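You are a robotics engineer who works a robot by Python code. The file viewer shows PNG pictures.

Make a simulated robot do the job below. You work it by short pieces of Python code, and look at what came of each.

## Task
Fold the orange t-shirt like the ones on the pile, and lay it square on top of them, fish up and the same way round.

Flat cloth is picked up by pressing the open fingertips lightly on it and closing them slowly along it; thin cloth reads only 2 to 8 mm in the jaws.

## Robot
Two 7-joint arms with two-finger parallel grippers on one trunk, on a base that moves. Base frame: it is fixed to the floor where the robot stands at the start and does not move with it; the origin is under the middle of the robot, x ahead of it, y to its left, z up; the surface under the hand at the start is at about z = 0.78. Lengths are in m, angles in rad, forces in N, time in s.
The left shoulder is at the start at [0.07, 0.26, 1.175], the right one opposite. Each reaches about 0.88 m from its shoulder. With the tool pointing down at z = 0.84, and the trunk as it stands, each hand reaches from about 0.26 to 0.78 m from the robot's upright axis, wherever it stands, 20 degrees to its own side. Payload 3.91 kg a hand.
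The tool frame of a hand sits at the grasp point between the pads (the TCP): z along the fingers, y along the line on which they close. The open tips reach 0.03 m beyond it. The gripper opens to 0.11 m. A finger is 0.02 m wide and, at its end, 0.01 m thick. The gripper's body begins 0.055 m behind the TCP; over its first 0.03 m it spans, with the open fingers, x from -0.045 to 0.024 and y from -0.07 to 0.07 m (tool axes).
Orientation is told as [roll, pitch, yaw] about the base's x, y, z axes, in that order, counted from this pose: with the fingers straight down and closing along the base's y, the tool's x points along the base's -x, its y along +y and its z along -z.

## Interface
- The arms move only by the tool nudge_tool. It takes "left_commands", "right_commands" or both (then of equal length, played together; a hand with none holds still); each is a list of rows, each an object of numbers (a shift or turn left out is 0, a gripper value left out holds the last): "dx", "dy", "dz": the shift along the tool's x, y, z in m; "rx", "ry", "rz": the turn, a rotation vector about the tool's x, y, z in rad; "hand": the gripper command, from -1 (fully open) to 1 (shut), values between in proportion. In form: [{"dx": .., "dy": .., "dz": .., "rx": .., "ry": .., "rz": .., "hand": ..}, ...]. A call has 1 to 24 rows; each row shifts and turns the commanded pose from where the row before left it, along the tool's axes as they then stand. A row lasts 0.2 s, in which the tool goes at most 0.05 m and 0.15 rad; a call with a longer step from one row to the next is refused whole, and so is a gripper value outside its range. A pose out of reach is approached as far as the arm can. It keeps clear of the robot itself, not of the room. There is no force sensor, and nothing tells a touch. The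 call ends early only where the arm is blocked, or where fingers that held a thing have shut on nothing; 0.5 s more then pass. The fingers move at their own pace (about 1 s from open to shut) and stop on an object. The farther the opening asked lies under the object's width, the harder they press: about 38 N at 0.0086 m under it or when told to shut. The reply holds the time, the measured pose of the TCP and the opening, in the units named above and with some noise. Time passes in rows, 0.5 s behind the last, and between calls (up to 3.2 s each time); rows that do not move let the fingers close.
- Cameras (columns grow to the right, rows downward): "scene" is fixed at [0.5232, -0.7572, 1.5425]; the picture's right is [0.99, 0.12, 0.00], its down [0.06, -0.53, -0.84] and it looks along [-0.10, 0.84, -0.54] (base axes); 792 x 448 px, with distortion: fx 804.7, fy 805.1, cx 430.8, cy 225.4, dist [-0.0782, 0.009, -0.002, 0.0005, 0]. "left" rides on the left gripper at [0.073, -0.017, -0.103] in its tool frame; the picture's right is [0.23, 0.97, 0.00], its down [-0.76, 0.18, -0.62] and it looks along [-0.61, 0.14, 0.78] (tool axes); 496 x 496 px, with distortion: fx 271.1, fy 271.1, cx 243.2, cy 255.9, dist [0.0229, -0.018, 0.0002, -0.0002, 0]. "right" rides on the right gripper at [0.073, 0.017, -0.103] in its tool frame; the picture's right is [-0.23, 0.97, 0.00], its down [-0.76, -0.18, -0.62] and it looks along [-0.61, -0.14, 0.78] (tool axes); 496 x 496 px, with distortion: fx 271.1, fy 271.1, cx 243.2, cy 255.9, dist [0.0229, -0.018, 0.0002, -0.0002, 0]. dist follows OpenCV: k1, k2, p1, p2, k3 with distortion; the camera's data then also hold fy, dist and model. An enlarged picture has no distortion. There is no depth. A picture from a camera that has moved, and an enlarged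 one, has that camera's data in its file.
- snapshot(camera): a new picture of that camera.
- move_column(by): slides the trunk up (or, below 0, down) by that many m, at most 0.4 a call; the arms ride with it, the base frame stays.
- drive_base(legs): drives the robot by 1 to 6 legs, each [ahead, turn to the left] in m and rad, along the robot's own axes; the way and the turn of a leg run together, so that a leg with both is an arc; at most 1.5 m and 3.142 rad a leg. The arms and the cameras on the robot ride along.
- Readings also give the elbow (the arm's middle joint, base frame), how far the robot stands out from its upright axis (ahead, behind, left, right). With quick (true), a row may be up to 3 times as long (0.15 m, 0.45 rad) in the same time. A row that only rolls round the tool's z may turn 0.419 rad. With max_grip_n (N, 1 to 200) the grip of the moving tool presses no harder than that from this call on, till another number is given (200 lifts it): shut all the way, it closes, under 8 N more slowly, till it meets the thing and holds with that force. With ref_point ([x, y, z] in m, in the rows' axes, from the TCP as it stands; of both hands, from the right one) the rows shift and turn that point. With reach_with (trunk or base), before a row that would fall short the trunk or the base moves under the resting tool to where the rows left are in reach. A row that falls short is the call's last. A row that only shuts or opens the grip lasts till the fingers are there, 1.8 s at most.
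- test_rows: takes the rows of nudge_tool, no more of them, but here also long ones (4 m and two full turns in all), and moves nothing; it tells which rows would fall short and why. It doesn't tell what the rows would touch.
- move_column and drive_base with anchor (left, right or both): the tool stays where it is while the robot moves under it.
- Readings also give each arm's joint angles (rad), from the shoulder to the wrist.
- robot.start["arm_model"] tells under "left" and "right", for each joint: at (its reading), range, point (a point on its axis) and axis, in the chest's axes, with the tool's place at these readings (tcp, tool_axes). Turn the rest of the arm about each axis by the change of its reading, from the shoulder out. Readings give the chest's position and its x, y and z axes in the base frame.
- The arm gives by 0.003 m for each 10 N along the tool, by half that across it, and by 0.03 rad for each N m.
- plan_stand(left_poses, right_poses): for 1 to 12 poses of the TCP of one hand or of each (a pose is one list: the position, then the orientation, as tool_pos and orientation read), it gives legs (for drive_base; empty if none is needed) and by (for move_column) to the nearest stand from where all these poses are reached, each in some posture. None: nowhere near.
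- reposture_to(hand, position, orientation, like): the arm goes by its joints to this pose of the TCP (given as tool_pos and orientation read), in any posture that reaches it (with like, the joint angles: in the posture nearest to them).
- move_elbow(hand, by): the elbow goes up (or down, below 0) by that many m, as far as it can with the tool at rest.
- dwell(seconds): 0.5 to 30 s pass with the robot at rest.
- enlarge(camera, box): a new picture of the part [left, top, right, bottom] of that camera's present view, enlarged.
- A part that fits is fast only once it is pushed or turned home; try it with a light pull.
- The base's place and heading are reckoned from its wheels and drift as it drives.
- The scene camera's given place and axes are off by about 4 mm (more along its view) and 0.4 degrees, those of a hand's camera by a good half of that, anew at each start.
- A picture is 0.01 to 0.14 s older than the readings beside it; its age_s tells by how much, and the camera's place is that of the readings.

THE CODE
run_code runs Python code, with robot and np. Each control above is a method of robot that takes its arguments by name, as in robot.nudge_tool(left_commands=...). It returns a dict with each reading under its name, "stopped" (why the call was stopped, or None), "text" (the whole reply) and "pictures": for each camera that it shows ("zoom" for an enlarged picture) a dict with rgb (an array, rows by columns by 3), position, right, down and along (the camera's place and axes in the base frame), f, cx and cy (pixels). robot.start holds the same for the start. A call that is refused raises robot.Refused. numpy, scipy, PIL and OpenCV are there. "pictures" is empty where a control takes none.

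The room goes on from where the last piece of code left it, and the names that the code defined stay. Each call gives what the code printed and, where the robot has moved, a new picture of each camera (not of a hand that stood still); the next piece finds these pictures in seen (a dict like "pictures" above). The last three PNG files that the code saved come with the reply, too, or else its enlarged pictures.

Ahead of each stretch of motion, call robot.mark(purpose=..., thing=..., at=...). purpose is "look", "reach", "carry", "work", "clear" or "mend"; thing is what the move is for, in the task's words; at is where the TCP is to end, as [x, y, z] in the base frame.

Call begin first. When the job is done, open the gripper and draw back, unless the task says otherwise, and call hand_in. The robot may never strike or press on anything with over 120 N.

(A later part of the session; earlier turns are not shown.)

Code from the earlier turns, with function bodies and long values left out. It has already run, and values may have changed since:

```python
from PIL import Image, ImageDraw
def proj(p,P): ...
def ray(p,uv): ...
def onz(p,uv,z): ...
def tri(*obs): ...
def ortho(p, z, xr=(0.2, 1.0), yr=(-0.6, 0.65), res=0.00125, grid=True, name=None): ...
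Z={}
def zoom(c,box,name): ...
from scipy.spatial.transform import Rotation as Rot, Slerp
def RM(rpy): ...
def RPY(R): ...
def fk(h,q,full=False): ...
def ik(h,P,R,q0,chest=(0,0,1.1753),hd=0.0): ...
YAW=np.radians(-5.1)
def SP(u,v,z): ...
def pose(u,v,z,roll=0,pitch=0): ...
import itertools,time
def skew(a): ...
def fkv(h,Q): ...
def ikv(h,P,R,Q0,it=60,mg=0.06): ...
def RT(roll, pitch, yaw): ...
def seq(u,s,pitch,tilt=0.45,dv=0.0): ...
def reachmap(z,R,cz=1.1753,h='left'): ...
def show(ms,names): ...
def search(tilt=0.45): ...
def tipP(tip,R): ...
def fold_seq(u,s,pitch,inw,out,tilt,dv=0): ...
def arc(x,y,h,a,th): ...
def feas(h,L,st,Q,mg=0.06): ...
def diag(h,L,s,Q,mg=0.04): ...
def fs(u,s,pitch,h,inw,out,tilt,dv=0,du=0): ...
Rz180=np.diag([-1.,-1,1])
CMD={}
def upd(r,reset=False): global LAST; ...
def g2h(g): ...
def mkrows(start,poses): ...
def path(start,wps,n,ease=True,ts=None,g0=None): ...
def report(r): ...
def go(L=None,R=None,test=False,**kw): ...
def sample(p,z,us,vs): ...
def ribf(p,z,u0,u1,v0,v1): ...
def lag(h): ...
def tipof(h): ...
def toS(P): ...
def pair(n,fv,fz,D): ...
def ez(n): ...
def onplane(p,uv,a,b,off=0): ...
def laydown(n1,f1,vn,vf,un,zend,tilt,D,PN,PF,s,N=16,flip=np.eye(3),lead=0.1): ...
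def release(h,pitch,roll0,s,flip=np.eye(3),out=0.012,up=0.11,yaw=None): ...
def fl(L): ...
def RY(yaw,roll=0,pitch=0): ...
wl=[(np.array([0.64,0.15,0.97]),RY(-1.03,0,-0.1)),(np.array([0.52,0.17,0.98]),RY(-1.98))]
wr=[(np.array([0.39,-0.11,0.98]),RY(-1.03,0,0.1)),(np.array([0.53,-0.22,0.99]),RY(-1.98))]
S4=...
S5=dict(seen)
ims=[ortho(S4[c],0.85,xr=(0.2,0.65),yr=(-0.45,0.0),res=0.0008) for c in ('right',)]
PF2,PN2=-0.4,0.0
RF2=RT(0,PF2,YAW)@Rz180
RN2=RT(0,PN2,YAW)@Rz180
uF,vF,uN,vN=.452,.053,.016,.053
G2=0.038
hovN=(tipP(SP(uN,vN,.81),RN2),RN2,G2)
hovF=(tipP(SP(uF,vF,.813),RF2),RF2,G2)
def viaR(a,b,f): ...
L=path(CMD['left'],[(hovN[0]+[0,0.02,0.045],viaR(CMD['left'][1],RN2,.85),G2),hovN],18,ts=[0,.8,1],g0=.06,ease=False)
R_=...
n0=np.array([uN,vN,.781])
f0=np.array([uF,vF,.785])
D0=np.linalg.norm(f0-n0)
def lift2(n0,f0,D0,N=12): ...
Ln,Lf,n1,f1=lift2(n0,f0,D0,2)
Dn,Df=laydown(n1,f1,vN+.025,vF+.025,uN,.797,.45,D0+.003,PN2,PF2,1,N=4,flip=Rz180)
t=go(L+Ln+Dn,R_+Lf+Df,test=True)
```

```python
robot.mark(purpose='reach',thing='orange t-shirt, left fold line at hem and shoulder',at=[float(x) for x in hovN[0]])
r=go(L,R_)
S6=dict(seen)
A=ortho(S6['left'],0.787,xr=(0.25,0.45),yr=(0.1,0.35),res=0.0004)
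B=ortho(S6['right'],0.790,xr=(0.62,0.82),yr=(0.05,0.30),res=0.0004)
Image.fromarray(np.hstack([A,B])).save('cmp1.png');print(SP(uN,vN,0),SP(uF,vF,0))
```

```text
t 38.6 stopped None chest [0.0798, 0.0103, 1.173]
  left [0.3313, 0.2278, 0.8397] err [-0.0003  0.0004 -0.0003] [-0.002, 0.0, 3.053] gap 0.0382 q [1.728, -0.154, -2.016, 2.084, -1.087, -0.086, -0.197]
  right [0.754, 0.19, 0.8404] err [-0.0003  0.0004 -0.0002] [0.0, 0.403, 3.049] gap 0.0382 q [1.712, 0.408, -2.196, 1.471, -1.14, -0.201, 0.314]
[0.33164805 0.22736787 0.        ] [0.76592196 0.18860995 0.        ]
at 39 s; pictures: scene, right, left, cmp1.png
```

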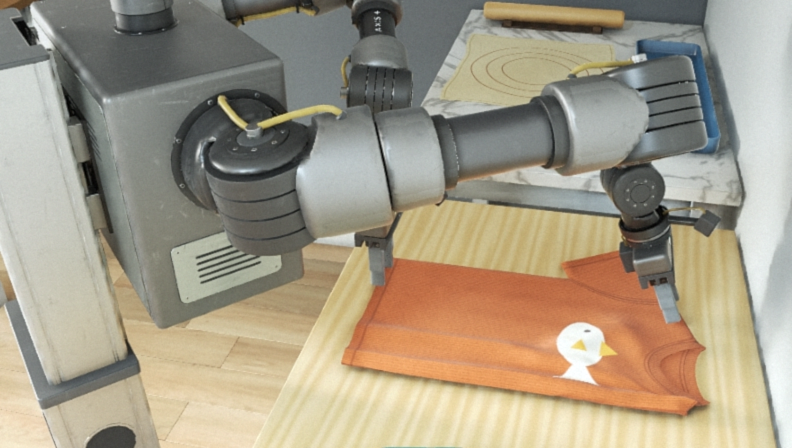

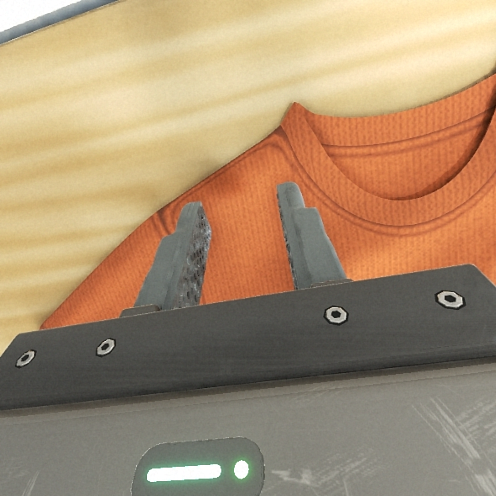

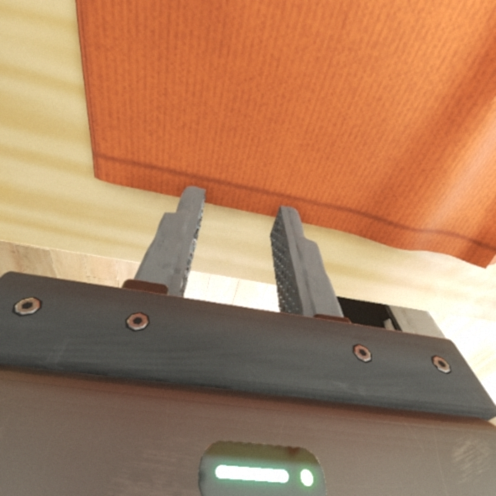

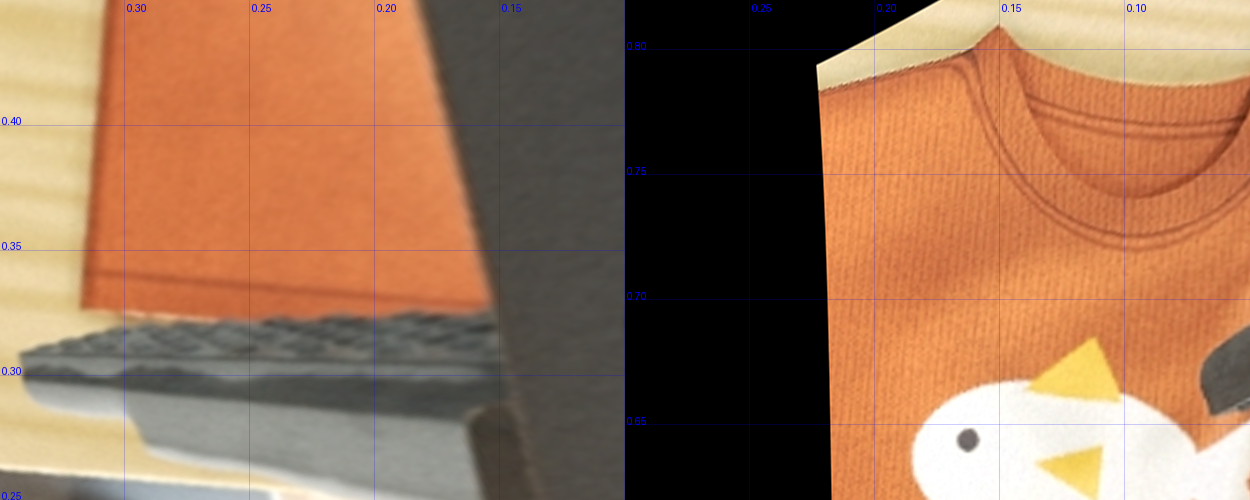

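```python
S6=dict(seen)
print('hem corner',np.round(toS(onz(S6['left'],[(94,177)],.786)[0]),4),'collar tip',np.round(toS(onz(S6['right'],[(296,101)],.79)[0]),4))
robot.mark(purpose='reach',thing='orange t-shirt, left fold line at hem and shoulder',at=[float(x) for x in tipP(SP(uN,vN,.780),RN2)])
b={h:lag(h) for h in CMD}
def down(h,tip,R,fr=(.35,.65,.85,.95,1)):
    P=tipP(tip,R);return [(CMD[h][0]+f*(P-CMD[h][0]),R) for f in fr]
r=go(down('left',SP(uN,vN,.780),RN2),down('right',SP(uF,vF,.784),RF2))
pr={h:lag(h)-b[h] for h in CMD};print(pr)
if all(0.0008<v<0.005 for v in pr.values()):
    robot.mark(purpose='work',thing='orange t-shirt, pinch the left fold line',at=[float(x) for x in CMD['left'][0]])
    gs=[.032,.026,.020,.014,0.0]
    r=go([(CMD['left'][0],RN2,g) for g in gs],[(CMD['right'][0],RF2,g) for g in gs])
    zoom('right',[140,110,340,310],'z1');zoom('left',[140,100,340,300],'z2')
```

```text
hem corner [0.006  0.1433 0.786 ] collar tip [0.505  0.0141 0.79  ]
t 40.0 stopped None chest [0.0787, 0.0097, 1.1736]
  left [0.3317, 0.227, 0.8124] err [ 0.0001 -0.0004  0.0024] [-0.002, 0.0, 3.054] gap 0.0382 q [1.662, -0.164, -2.061, 2.035, -1.077, -0.136, -0.234]
  right [0.7537, 0.1901, 0.8139] err [-0.0006  0.0005  0.0023] [0.0, 0.405, 3.051] gap 0.0382 q [1.656, 0.396, -2.203, 1.426, -1.103, -0.229, 0.295]
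{'left': np.float64(0.0027000000000000357), 'right': np.float64(0.0024999999999998357)}
t 46.7 stopped None chest [0.0788, 0.0096, 1.1733]
  left [0.3311, 0.2263, 0.8126] err [-0.0005 -0.0011  0.0026] [0.0, 0.003, 3.053] gap 0.005 q [1.662, -0.162, -2.059, 2.04, -1.075, -0.14, -0.232]
  right [0.7535, 0.1898, 0.814] err [-0.0008  0.0002  0.0024] [-0.002, 0.401, 3.047] gap 0.005 q [1.656, 0.4, -2.199, 1.428, -1.103, -0.227, 0.295]
at 47 s; pictures: scene, right, left, z1.png, z2.png
```

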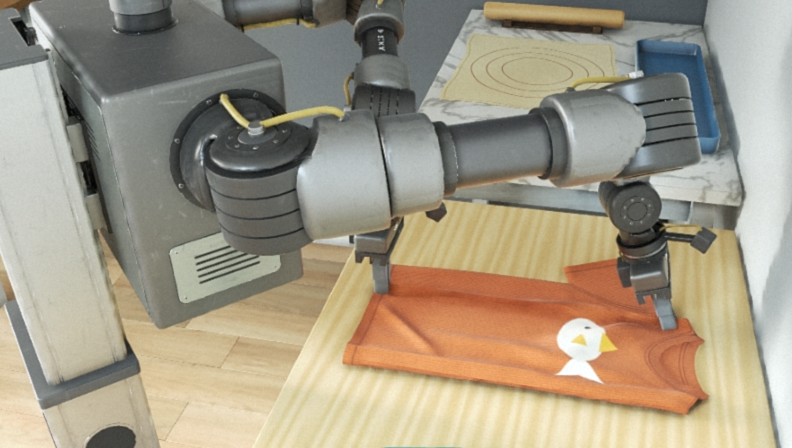

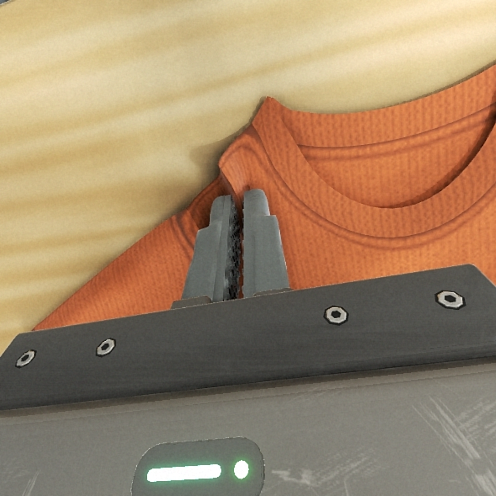

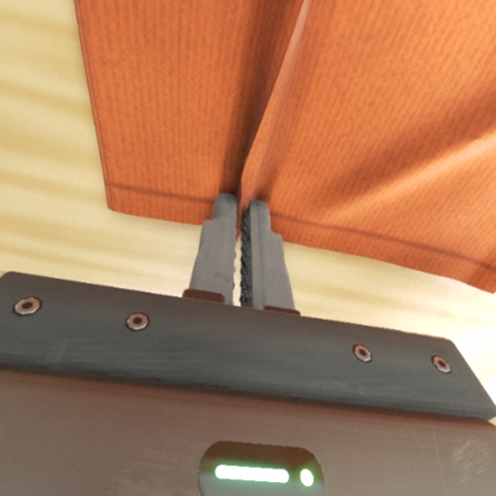

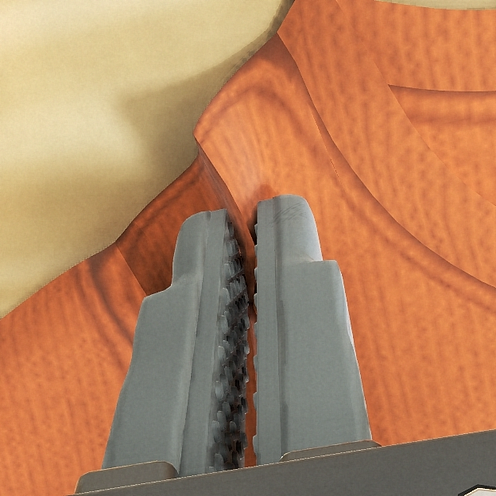

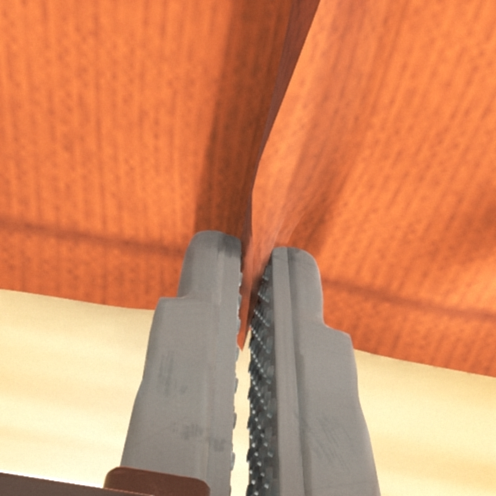

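```python
n0=toS(tipof('left'));f0=toS(tipof('right'));D0=np.linalg.norm(f0-n0)
Ln=[];Lf=[]
for s in ez(12):
    sv=s**1.1
    n=n0+np.array([-0.003*s,-0.10*sv,0.14*s]);f=pair(n,f0[1]-0.165*sv,f0[2]+0.193*s,D0+0.003*min(1,3*s))
    Ln.append((tipP(SP(*n),RN2),RN2));Lf.append((tipP(SP(*f),RF2),RF2))
robot.mark(purpose='work',thing='orange t-shirt, fold the left side under',at=[float(x) for x in Ln[-1][0]])
t=go(Ln,Lf,test=True)
if 'every row' in t['text']:
    r=go(Ln,Lf);zoom('scene',[320,190,760,448],'z1')
```

```text
every row is in reach
t 49.5 stopped None chest [0.0794, 0.0095, 1.176]
  left [0.32, 0.1273, 0.9501] err [ 0.0002 -0.0007  0.0001] [-0.002, 0.003, 3.054] gap 0.0047 q [1.955, -0.339, -1.695, 2.149, -1.162, 0.164, 0.12]
  right [0.7303, 0.0256, 1.0046] err [-0.0008 -0.0005 -0.    ] [-0.004, 0.4, 3.049] gap 0.005 q [2.206, 0.833, -2.241, 2.086, -1.368, -0.096, 0.387]
at 50 s; pictures: scene, right, left, z1.png
```

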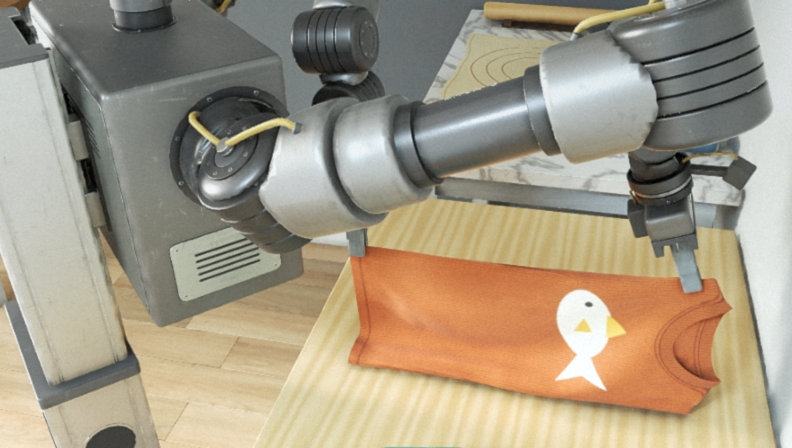

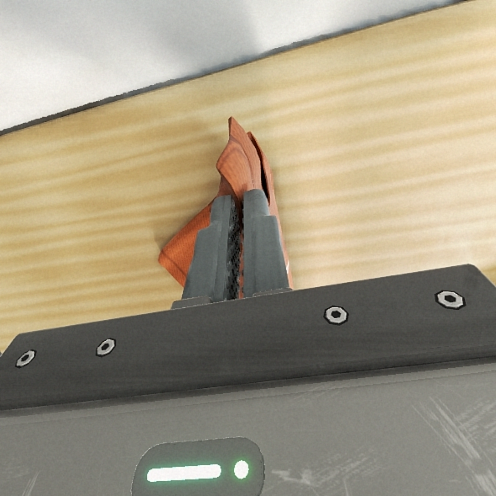

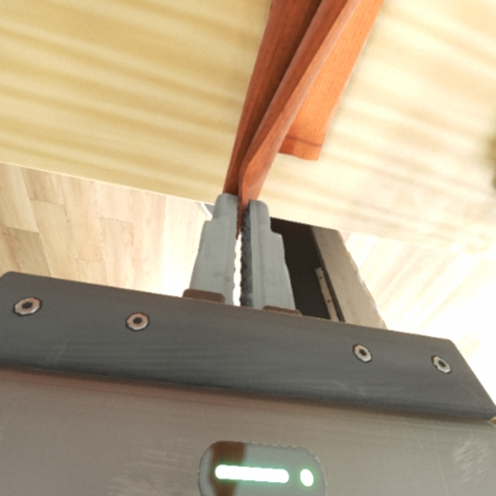

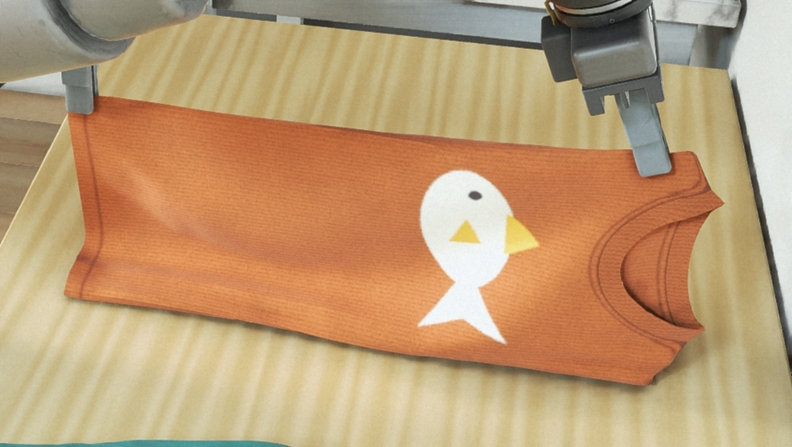

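```python
S7=dict(seen)
print('tip on table',np.round(toS(onz(S7['right'],[(159,258)],.785)[0]),3))
n1=toS(tipof('left'));f1=toS(tipof('right'));print(n1,f1)
print('right edge',[np.round(toS(x),3) for x in onz(Z['z1'],[(66,296),(250,325),(420,355),(650,385)],.79)])
print('exp. hanging tip px',proj(S7['right'],SP(.40,-.105,.79)),proj(S7['left'],SP(.40,-.105,.79)))
zoom('right',[140,100,340,310],'z2');zoom('left',[200,0,400,220],'z3')
```

```text
tip on table [0.386 0.036 0.785]
[ 0.013 -0.047  0.92 ] [ 0.44342201 -0.112       0.977     ]
right edge [array([ 0.014, -0.12 ,  0.79 ]), array([ 0.165, -0.123,  0.79 ]), array([ 0.299, -0.129,  0.79 ]), array([ 0.469, -0.125,  0.79 ])]
exp. hanging tip px [258.70275838 228.82794752] [ 271343.2        3302829.10622469]
at 51 s; pictures: z2.png, z3.png
```

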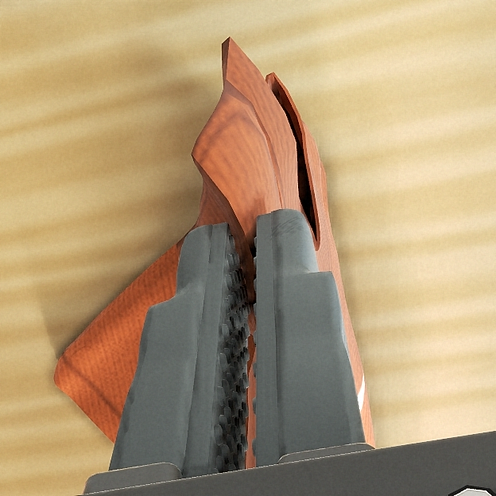

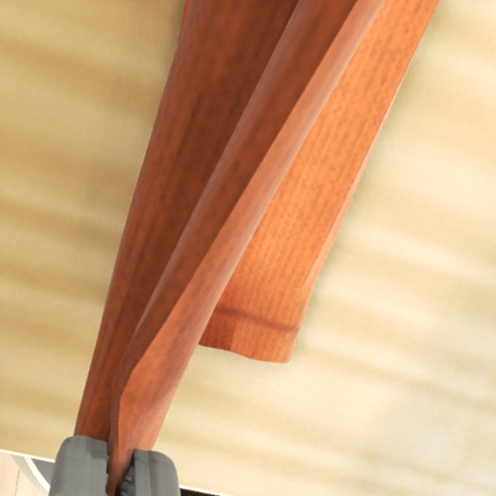

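```python
Ln=[];Lf=[]
for t in ez(16):
    sv=np.interp(t,[0,.15,.5,.92,1],[0,.19,.56,.945,1]);sz=np.interp(t,[0,.15,.5,.92,1],[0,.09,.48,.975,1])
    n=np.array([n1[0]+(uN-n1[0])*t,n1[1]+(.066-n1[1])*sv,n1[2]+(.796-n1[2])*sz])
    f=pair(n,f1[1]+(.064-f1[1])*sv,f1[2]+(.799-f1[2])*sz,D0+.003)
    k=min(1,t*1.1)
    Rn=RT(-.55*k,PN2,YAW)@Rz180;Rf=RT(-.47*k,PF2,YAW)@Rz180
    Ln.append((tipP(SP(*n),Rn),Rn));Lf.append((tipP(SP(*f),Rf),Rf))
robot.mark(purpose='work',thing='orange t-shirt, fold the left side under',at=[float(x) for x in Ln[-1][0]])
t=go(Ln,Lf,test=True)
if 'every row' in t['text']:
    r=go(Ln,Lf);zoom('scene',[320,190,760,448],'z1')
```

```text
every row is in reach
t 54.7 stopped None chest [0.0796, 0.0104, 1.1767]
  left [0.3346, 0.2564, 0.8212] err [ 0.0004  0.0005 -0.0004] [0.551, 0.002, 3.051] gap 0.0047 q [1.489, 0.276, -1.937, 1.923, -0.829, 0.176, -0.757]
  right [0.7585, 0.2127, 0.8235] err [-0.0009 -0.0001 -0.0001] [0.501, 0.358, -3.046] gap 0.0036 q [1.532, -0.073, -2.525, 0.67, -1.381, 0.298, -0.091]
at 55 s; pictures: scene, right, left, z1.png
```

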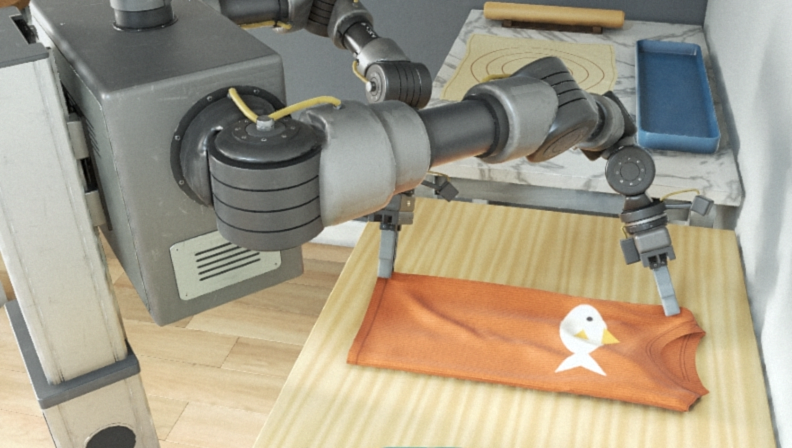

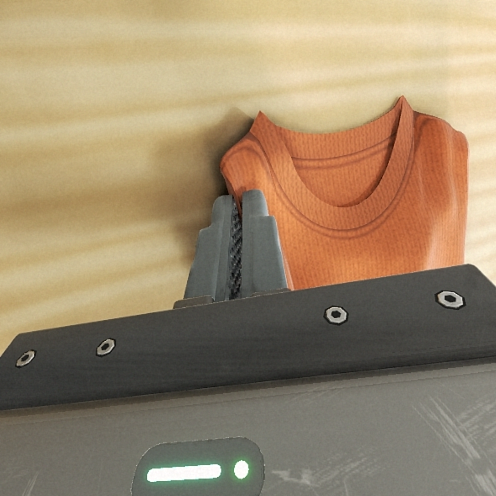

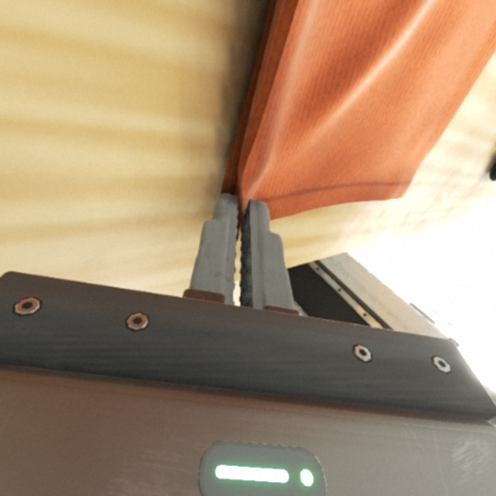

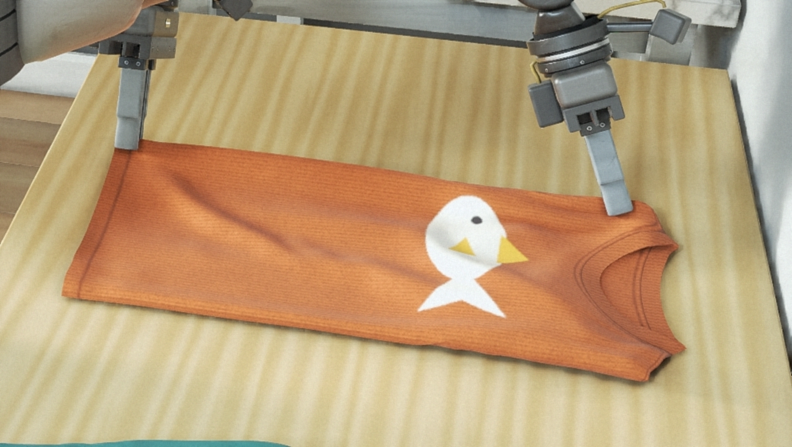

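```python
S8=dict(seen)
ims=[ortho(p,0.795,xr=(0.25,0.87),yr=(-0.03,0.33),res=0.0008) for p in (Z['z1'],S8['right'],S8['left'])]
Image.fromarray(np.hstack(ims)).save('cmp1.png')
print('right edge',[np.round(toS(x),3) for x in onz(Z['z1'],[(63,295),(250,322),(420,344),(648,380)],.79)])
zoom('left',[170,0,420,250],'z3');zoom('right',[190,70,490,300],'z2')
```

```text
code2:33: RuntimeWarning: overflow encountered in cast
  uv=proj(p,np.stack([X,Y,np.full_like(X,z)],-1)).astype(np.float32)
right edge [array([ 0.011, -0.12 ,  0.79 ]), array([ 0.165, -0.119,  0.79 ]), array([ 0.298, -0.117,  0.79 ]), array([ 0.468, -0.12 ,  0.79 ])]
at 55 s; pictures: cmp1.png, z3.png, z2.png
```

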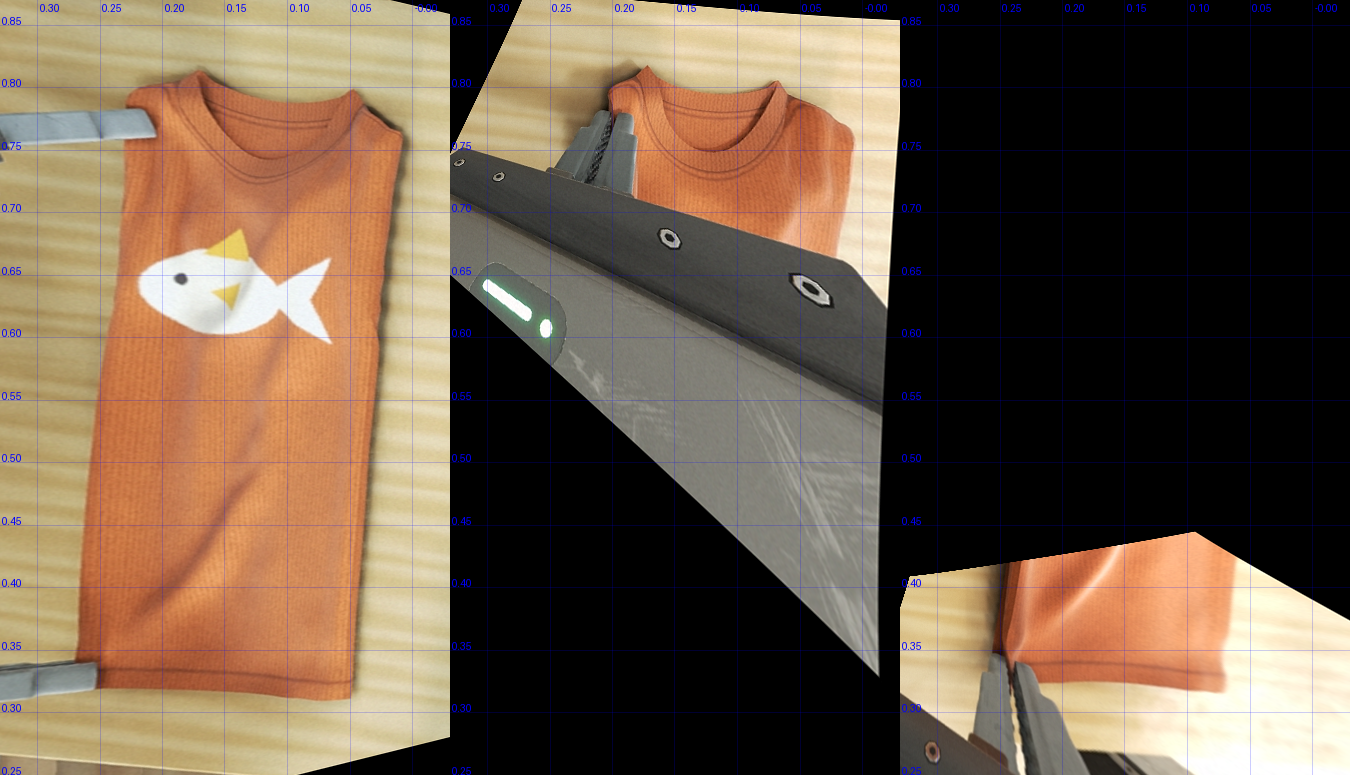

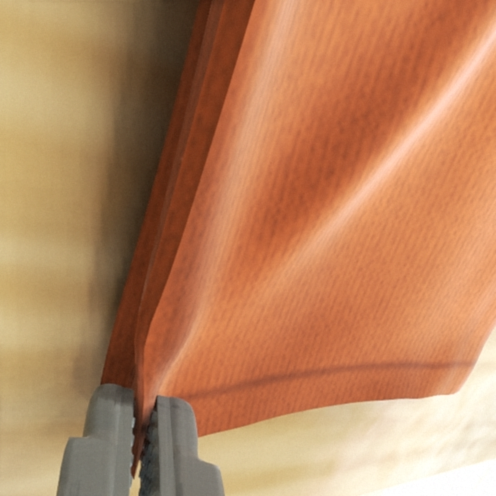

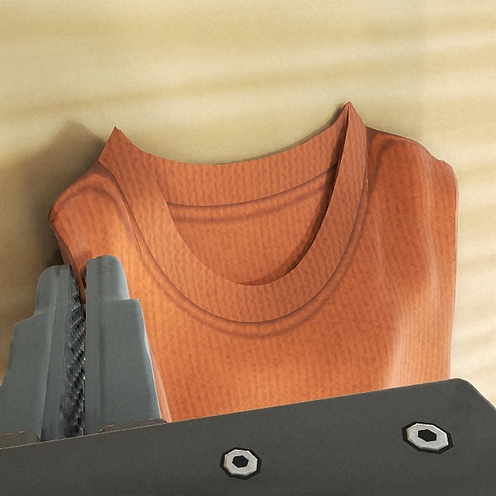

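```python
L=release('left',PN2,-.55,1,flip=Rz180,out=0.012,up=.11);R_=release('right',PF2,-.47,1,flip=Rz180,out=0.008,up=.11)
t=go(L,R_,test=True)
robot.mark(purpose='clear',thing='orange t-shirt, left fold',at=[float(x) for x in L[-1][0]])
if 'every row' in t['text']:
    r=go(L,R_)
    zoom('scene',[320,190,760,448],'z1')
    Image.fromarray(S4['right']['rgb']).resize((992,992),Image.BICUBIC).save('s4.png')
```

```text
every row is in reach
t 57.8 stopped None chest [0.0797, 0.0103, 1.1763]
  left [0.3337, 0.2518, 0.936] err [-0.0002 -0.0005  0.    ] [0.005, 0.002, 3.056] gap 0.0598 q [1.904, -0.028, -1.841, 2.169, -1.152, 0.124, -0.195]
  right [0.7583, 0.2083, 0.9361] err [-0.0007 -0.     -0.0005] [0.002, 0.405, 3.053] gap 0.0598 q [1.888, 0.377, -2.19, 1.475, -1.227, -0.045, 0.305]
at 58 s; pictures: scene, right, left, z1.png, s4.png
```

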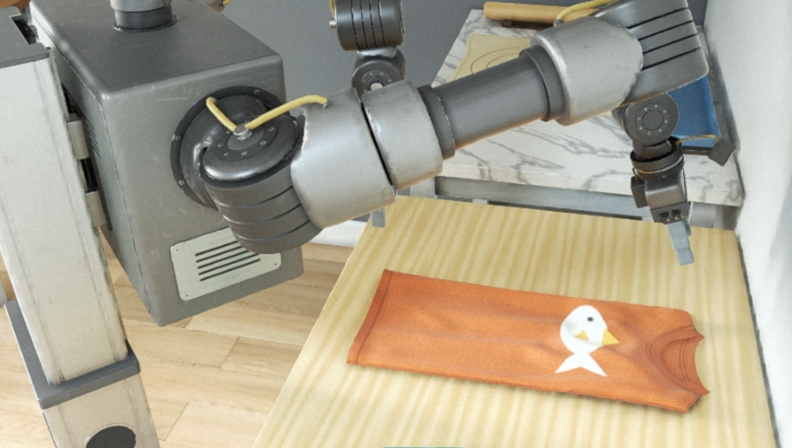

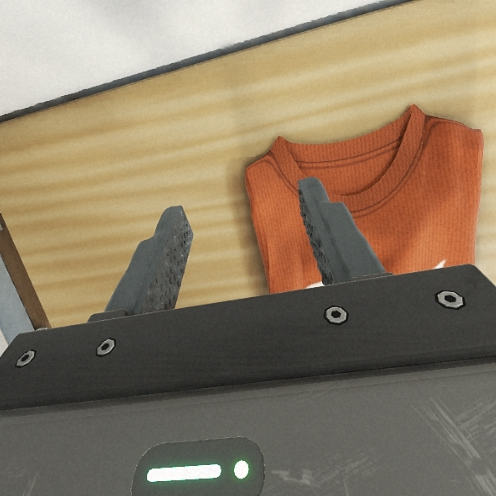

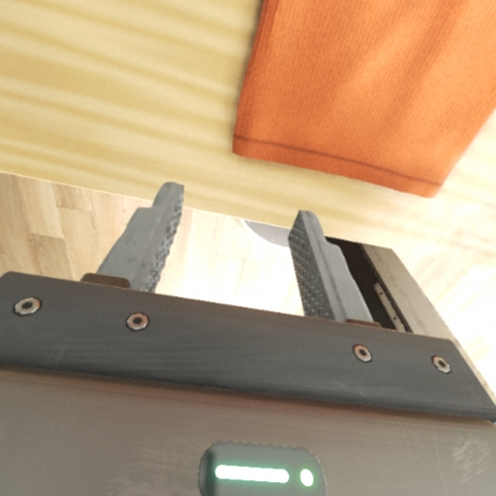

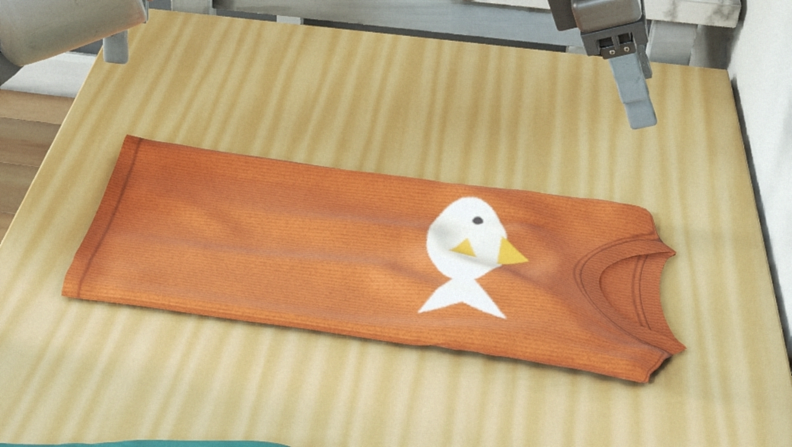

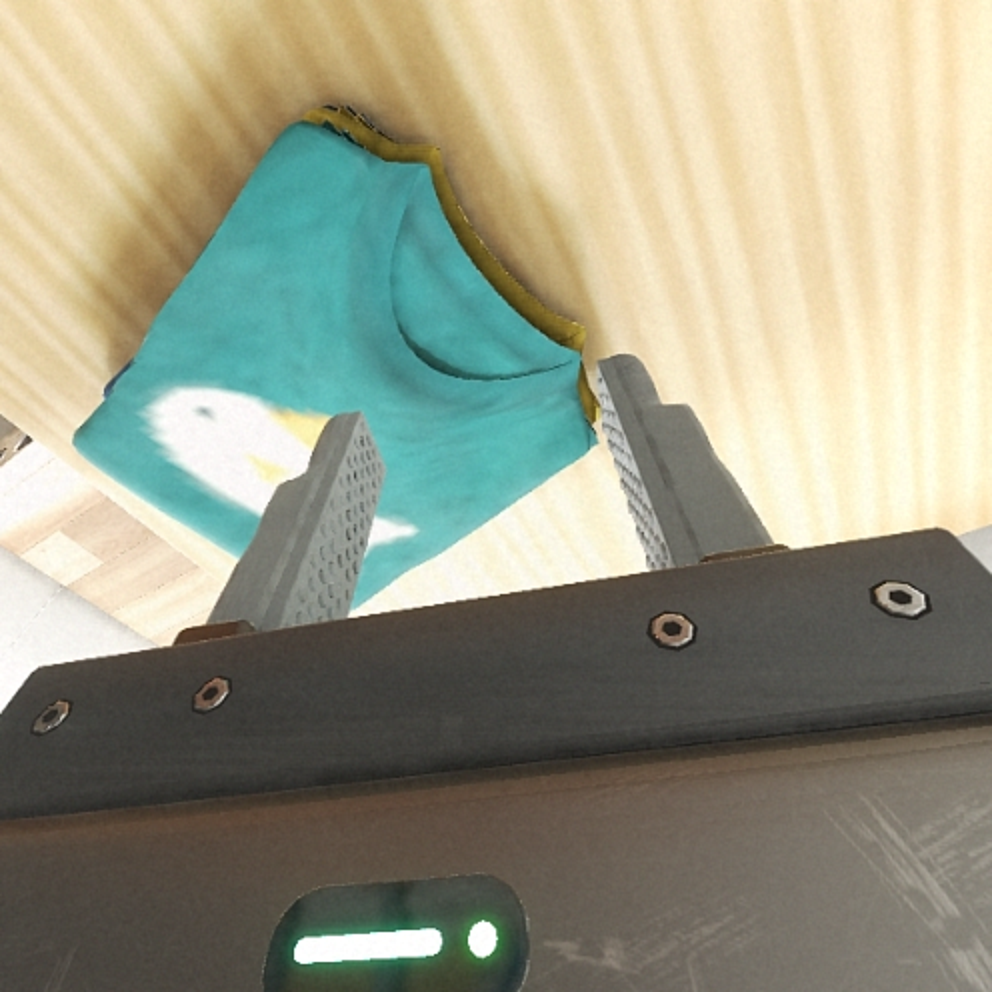

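```python
S9=dict(seen);Z['strip']=Z['z1']
pb=Z['r_pile_b'];pa=Z['r_pile'];p4=S4['right']
def h2(uv): return ((uv[0]+.5)/2-.5,(uv[1]+.5)/2-.5)
for nm,obs in (('eye',[(pa,(307,214)),(pb,(274,214)),(p4,h2((203,412)))]),('collarL',[(pa,(412,396)),(pb,(389,427)),(p4,h2((426,164)))]),('collarR',[(pa,(290,427)),(p4,h2((582,353)))]),
   ('tail up',[(pa,(164,301)),(pb,(122,304)),(p4,h2((414,531)))]),('farR',[(pb,(192,445)),(p4,h2((596,441)))]),('farL',[(pa,(448,361)),(pb,(426,391)),(p4,h2((296,124)))]),('nearL',[(pa,(298,70)),(pb,(268,50)),(p4,h2((73,440)))])):
    X,e=tri(*obs);print(nm,np.round(X,4),np.round(e,1))
print('nearR',onz(pa,[(35,178)],.835))
ims=[ortho(p,0.793,xr=(0.25,0.87),yr=(-0.03,0.33),res=0.0008) for p in (Z['z1'],S9['right'],S9['left'])]
Image.fromarray(np.hstack(ims)).save('cmp1.png')
for nm,p,uv,z in (('hemL',S9['left'],(233,151),.79),('hemR',S9['left'],(433,197),.788),('shL',S9['right'],(246,168),.795),('shR',S9['right'],(483,129),.792),('colL',S9['right'],(279,135),.795),('colR',S9['right'],(415,104),.795)):
    print(nm,np.round(toS(onz(p,[uv],z)[0]),4))
print('scene',[np.round(toS(x),3) for x in onz(Z['z1'],[(127,136),(63,295),(652,212),(648,381),(385,173),(350,336)],.793)])
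```

```text
eye [ 0.3751 -0.1839  0.8371] [1.8 4.7 3.7]
collarL [ 0.5388 -0.1691  0.827 ] [1.6 2.8 4.7]
collarR [ 0.5503 -0.2786  0.8227] [3.5 2.7]
tail up [ 0.4112 -0.3079  0.8373] [0.6 2.3 0.7]
farR [ 0.5304 -0.3286  0.8246] [4.9 3. ]
farL [ 0.5081 -0.1295  0.8344] [2.3 2.4 5.5]
nearL [ 0.2983 -0.1541  0.8324] [6.2 4.2 5.2]
nearR [[ 0.31626368 -0.33854263  0.835     ]]
hemL [0.0114 0.0856 0.79  ]
hemR [ 0.0126 -0.1198  0.788 ]
shL [0.4836 0.0739 0.795 ]
shR [ 0.4716 -0.1282  0.792 ]
colL [0.5046 0.0393 0.795 ]
colR [ 0.5029 -0.074   0.795 ]
scene [array([0.007, 0.101, 0.793]), array([ 0.012, -0.123,  0.793]), array([0.484, 0.084, 0.793]), array([ 0.468, -0.124,  0.793]), array([0.251, 0.093, 0.793]), array([ 0.244, -0.122,  0.793])]
at 58 s; pictures: cmp1.png
```

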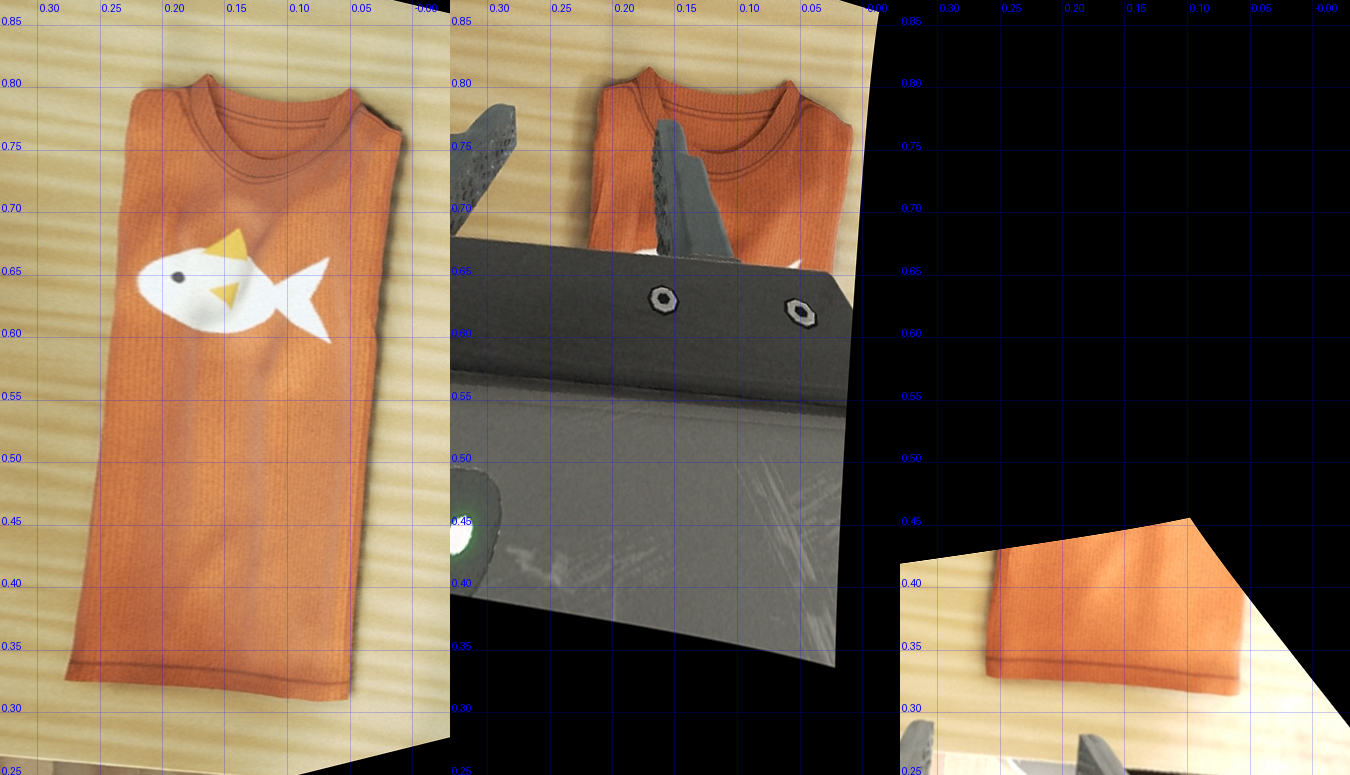

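```python
PY=np.radians(5.2);PO=np.array([0.303,-0.246])
pu=np.array([np.cos(PY),np.sin(PY)]);pv=np.array([-np.sin(PY),np.cos(PY)])
def PP(u,v,z): return np.r_[PO+u*pu+v*pv,z]
def RH(h,lean,tilt,yaw):
    # closing along the shirt's length, camera outward; lean: wrist outward; tilt: wrist toward the robot
    s=1 if h=='left' else -1
    return Rot.from_euler('z',yaw).as_matrix()@Rot.from_euler('y',-tilt).as_matrix()@Rot.from_euler('x',-s*lean).as_matrix()@RM([0,0,-s*np.pi/2])
print(np.round(RH('left',.2,.4,0),2))
def last_seq(h,lean,tilt):
    s=1 if h=='left' else -1;vc=-.021
    L=[]
    for P,R in ((SP(.25,vc+s*.082,.83),RH(h,lean,0,YAW)),(SP(.25,vc+s*.082,.785),RH(h,lean,0,YAW)),(SP(.25,vc+s*.082,1.07),RH(h,lean,0,YAW)),
        (PP(.23,s*.082,1.08),RH(h,lean,0,PY)),(PP(.11,s*.082,.97),RH(h,lean,tilt/2,PY)),(PP(.012,s*.082,.855),RH(h,lean,tilt,PY)),(PP(-.005,s*.082,.89),RH(h,lean,tilt*.7,PY))):
        L.append((tipP(P,R),R))
    return L
prm=list(itertools.product((-.08,-.11,-.14,-.17,-.2),(-.65,-.75,-.85,-.95)))
st=np.array([list(arc(0.0797,0.0103,0.718,a,t))+[1.1755] for a,t in prm])
q0L=np.array([1.9,0.1,-1.9,1.8,-1.15,0.1,1.3]);q0R=q0L.copy()
out={}
for h in ('left','right'):
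    for lean in (0,.1,.2,.3,.4):
        out[h,lean]=feas(h,last_seq(h,lean,.5),st,q0L,.05)[0]
for i,p in enumerate(prm):
    print(p,np.round(st[i],3),[l for l in (0,.1,.2,.3,.4) if out['left',l][i]],[l for l in (0,.1,.2,.3,.4) if out['right',l][i]])
```

```text
[[ 0.08  0.92  0.38]
 [ 0.98  0.   -0.2 ]
 [-0.18  0.39 -0.9 ]]
(-0.08, -0.65) [ 0.007 -0.02   0.068  1.176] [] []
(-0.08, -0.75) [ 0.006 -0.016 -0.032  1.176] [] []
(-0.08, -0.85) [ 0.005 -0.012 -0.132  1.176] [] []
(-0.08, -0.95) [ 0.005 -0.008 -0.232  1.176] [] []
(-0.11, -0.65) [-0.02  -0.031  0.068  1.176] [] []
(-0.11, -0.75) [-0.021 -0.026 -0.032  1.176] [] []
(-0.11, -0.85) [-0.022 -0.021 -0.132  1.176] [] []
(-0.11, -0.95) [-0.023 -0.015 -0.232  1.176] [] []
(-0.14, -0.65) [-0.047 -0.042  0.068  1.176] [] []
(-0.14, -0.75) [-0.049 -0.036 -0.032  1.176] [] []
(-0.14, -0.85) [-0.05  -0.029 -0.132  1.176] [] [0.4]
(-0.14, -0.95) [-0.051 -0.022 -0.232  1.176] [] []
(-0.17, -0.65) [-0.075 -0.054  0.068  1.176] [0.4] []
(-0.17, -0.75) [-0.077 -0.046 -0.032  1.176] [0.4] [0.4]
(-0.17, -0.85) [-0.078 -0.037 -0.132  1.176] [0.4] []
(-0.17, -0.95) [-0.079 -0.029 -0.232  1.176] [0.3, 0.4] []
(-0.2, -0.65) [-0.102 -0.065  0.068  1.176] [] []
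(-0.2, -0.75) [-0.104 -0.055 -0.032  1.176] [0.2, 0.3, 0.4] []
(-0.2, -0.85) [-0.106 -0.046 -0.132  1.176] [0.2, 0.3, 0.4] []
(-0.2, -0.95) [-0.107 -0.036 -0.232  1.176] [0.1, 0.2, 0.3, 0.4] []
at 58 s; pictures: none, as the robot has not moved
```

```python
s=(-0.05,-0.03,-0.13,1.1755)
for h in ('left','right'): diag(h,last_seq(h,.2,.5),s,q0L)
print('two stands')
prm=list(itertools.product((-.08,-.11,-.14,-.17),(-.45,-.55,-.65)))
st=np.array([list(arc(0.0797,0.0103,0.718,a,t))+[1.1755] for a,t in prm])
for lean in (0,.1,.2):
    A={h:feas(h,last_seq(h,lean,.5)[:3],st,q0L,.05)[0] for h in ('left','right')}
    print('grasp',lean,[(p,np.round(st[i,:3],2).tolist()) for i,p in enumerate(prm) if A['left'][i] and A['right'][i]])
prm=list(itertools.product((0,-.03,-.06,-.09),(-.03,),(-.2,-.3,-.4,-.5,-.6),(1.1755,1.25)))
st=np.array(prm)
for lean in (0,.1,.2):
    A={h:feas(h,last_seq(h,lean,.5)[3:],st,q0L,.05)[0] for h in ('left','right')}
    print('place',lean,[p for i,p in enumerate(prm) if A['left'][i] and A['right'][i]])
```

```text
left [0.566 0.22  0.859] err 0.0000 [ 1.76  0.68 -2.16  1.48 -0.96  0.32  0.88]
    left [0.566 0.22  0.814] err 0.0000 [ 1.66  0.66 -2.17  1.42 -0.89  0.28  0.85]
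    left [0.566 0.22  1.099] err 0.0000 [ 2.19  0.63 -2.11  1.41 -1.35  0.65  0.8 ]
    left [ 0.524 -0.138  1.109] err 0.0000 [ 2.05 -0.08 -1.8   1.09 -1.34  0.58  1.46]
    left [ 0.397 -0.149  0.998] err 0.0000 [ 1.85 -0.06 -1.62  1.84 -1.39 -0.06  2.12]
    left [ 0.293 -0.159  0.881] err 0.0882 [ 1.81 -0.36 -1.95  2.05 -1.43 -0.42  2.74]
    left [ 0.28  -0.16   0.918] err 0.0053 [ 1.77 -0.36 -1.75  2.09 -1.43 -0.3   2.66]
    right [0.55  0.045 0.859] err 0.0191 [ 1.6  -0.36 -2.01  0.79 -1.01  0.39  1.24]
    right [0.55  0.045 0.814] err 0.0234 [ 1.5  -0.36 -1.99  0.73 -0.99  0.31  1.18]
    right [0.55  0.045 1.099] err 0.0184 [ 2.18 -0.36 -2.29  0.96 -0.62  0.98  1.71]
    right [ 0.54  -0.313  1.109] err 0.0000 [ 2.28  0.22 -2.53  1.3  -0.76  0.99  0.96]
    right [ 0.413 -0.324  0.998] err 0.0000 [ 2.34  0.58 -2.53  2.13 -0.57  0.16  1.17]
    right [ 0.309 -0.334  0.881] err 0.0078 [ 1.94  0.89 -2.53  2.47 -0.45 -0.64  0.85]
    right [ 0.296 -0.335  0.918] err 0.0149 [ 2.14  0.82 -2.53  2.47 -0.61 -0.34  1.08]
two stands
grasp 0 [((-0.08, -0.45), [0.01, -0.03, 0.27]), ((-0.08, -0.55), [0.01, -0.02, 0.17]), ((-0.08, -0.65), [0.01, -0.02, 0.07]), ((-0.11, -0.45), [-0.02, -0.04, 0.27]), ((-0.11, -0.55), [-0.02, -0.04, 0.17]), ((-0.11, -0.65), [-0.02, -0.03, 0.07]), ((-0.14, -0.45), [-0.04, -0.06, 0.27]), ((-0.14, -0.55), [-0.05, -0.05, 0.17])]
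grasp 0.1 [((-0.08, -0.45), [0.01, -0.03, 0.27]), ((-0.08, -0.55), [0.01, -0.02, 0.17]), ((-0.08, -0.65), [0.01, -0.02, 0.07]), ((-0.11, -0.45), [-0.02, -0.04, 0.27]), ((-0.11, -0.55), [-0.02, -0.04, 0.17]), ((-0.11, -0.65), [-0.02, -0.03, 0.07]), ((-0.14, -0.45), [-0.04, -0.06, 0.27]), ((-0.14, -0.55), [-0.05, -0.05, 0.17]), ((-0.14, -0.65), [-0.05, -0.04, 0.07]), ((-0.17, -0.55), [-0.07, -0.06, 0.17])]
grasp 0.2 [((-0.08, -0.45), [0.01, -0.03, 0.27]), ((-0.08, -0.55), [0.01, -0.02, 0.17]), ((-0.08, -0.65), [0.01, -0.02, 0.07]), ((-0.11, -0.45), [-0.02, -0.04, 0.27]), ((-0.11, -0.55), [-0.02, -0.04, 0.17]), ((-0.11, -0.65), [-0.02, -0.03, 0.07]), ((-0.14, -0.45), [-0.04, -0.06, 0.27]), ((-0.14, -0.55), [-0.05, -0.05, 0.17]), ((-0.14, -0.65), [-0.05, -0.04, 0.07]), ((-0.17, -0.55), [-0.07, -0.06, 0.17]), ((-0.17, -0.65), [-0.07, -0.05, 0.07])]
place 0 []
place 0.1 []
place 0.2 []
at 58 s; pictures: none, as the robot has not moved
```

```python
prm=list(itertools.product((-.08,-.11,-.14,-.17),(-.05,-.02),(-.1,-.2,-.3,-.4,-.5),(1.1755,1.26)))
st=np.array(prm)
for lean in (0,.15,.3):
    A={h:feas(h,last_seq(h,lean,.5)[3:],st,q0L,.05)[0] for h in ('left','right')}
    print('place',lean,[p for i,p in enumerate(prm) if A['left'][i] and A['right'][i]])
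s=(-0.13,-0.03,-0.3,1.1755)
for h in ('left','right'): diag(h,last_seq(h,.1,.5)[3:],s,q0L)
```

```text
place 0 []
place 0.15 [(-0.11, -0.05, -0.1, 1.1755), (-0.11, -0.05, -0.1, 1.26), (-0.11, -0.05, -0.2, 1.26), (-0.11, -0.02, -0.2, 1.26)]
place 0.3 [(-0.08, -0.05, -0.1, 1.1755), (-0.08, -0.05, -0.1, 1.26), (-0.08, -0.05, -0.2, 1.1755), (-0.08, -0.05, -0.2, 1.26), (-0.08, -0.05, -0.3, 1.26), (-0.08, -0.02, -0.1, 1.26), (-0.08, -0.02, -0.2, 1.1755), (-0.08, -0.02, -0.2, 1.26), (-0.08, -0.02, -0.3, 1.26), (-0.11, -0.05, -0.1, 1.1755), (-0.11, -0.05, -0.1, 1.26), (-0.11, -0.05, -0.2, 1.26), (-0.11, -0.02, -0.1, 1.1755), (-0.11, -0.02, -0.1, 1.26), (-0.11, -0.02, -0.2, 1.26), (-0.14, -0.05, -0.1, 1.26)]
    left [ 0.524 -0.141  1.11 ] err 0.0000 [ 2.05 -0.12 -2.22  0.7  -1.4   0.88  1.16]
    left [ 0.397 -0.152  0.999] err 0.0000 [ 1.87  0.11 -1.72  1.7  -1.43  0.01  1.97]
    left [ 0.293 -0.162  0.881] err 0.0000 [ 1.77 -0.24 -2.01  1.98 -1.43 -0.35  2.61]
    left [ 0.28  -0.163  0.918] err 0.0000 [ 1.83 -0.15 -1.88  2.02 -1.38 -0.19  2.53]
    right [ 0.54 -0.31  1.11] err 0.0456 [ 2.07 -0.16 -2.53  0.73 -0.85  1.13  0.79]
    right [ 0.413 -0.321  0.999] err 0.0000 [ 2.21  0.15 -2.53  1.65 -0.46  0.39  1.16]
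    right [ 0.308 -0.331  0.881] err 0.0000 [ 1.99  0.38 -2.53  2.15 -0.39 -0.45  1.05]
    right [ 0.296 -0.332  0.918] err 0.0000 [ 2.12  0.35 -2.51  2.15 -0.49 -0.19  1.16]
at 58 s; pictures: none, as the robot has not moved
```

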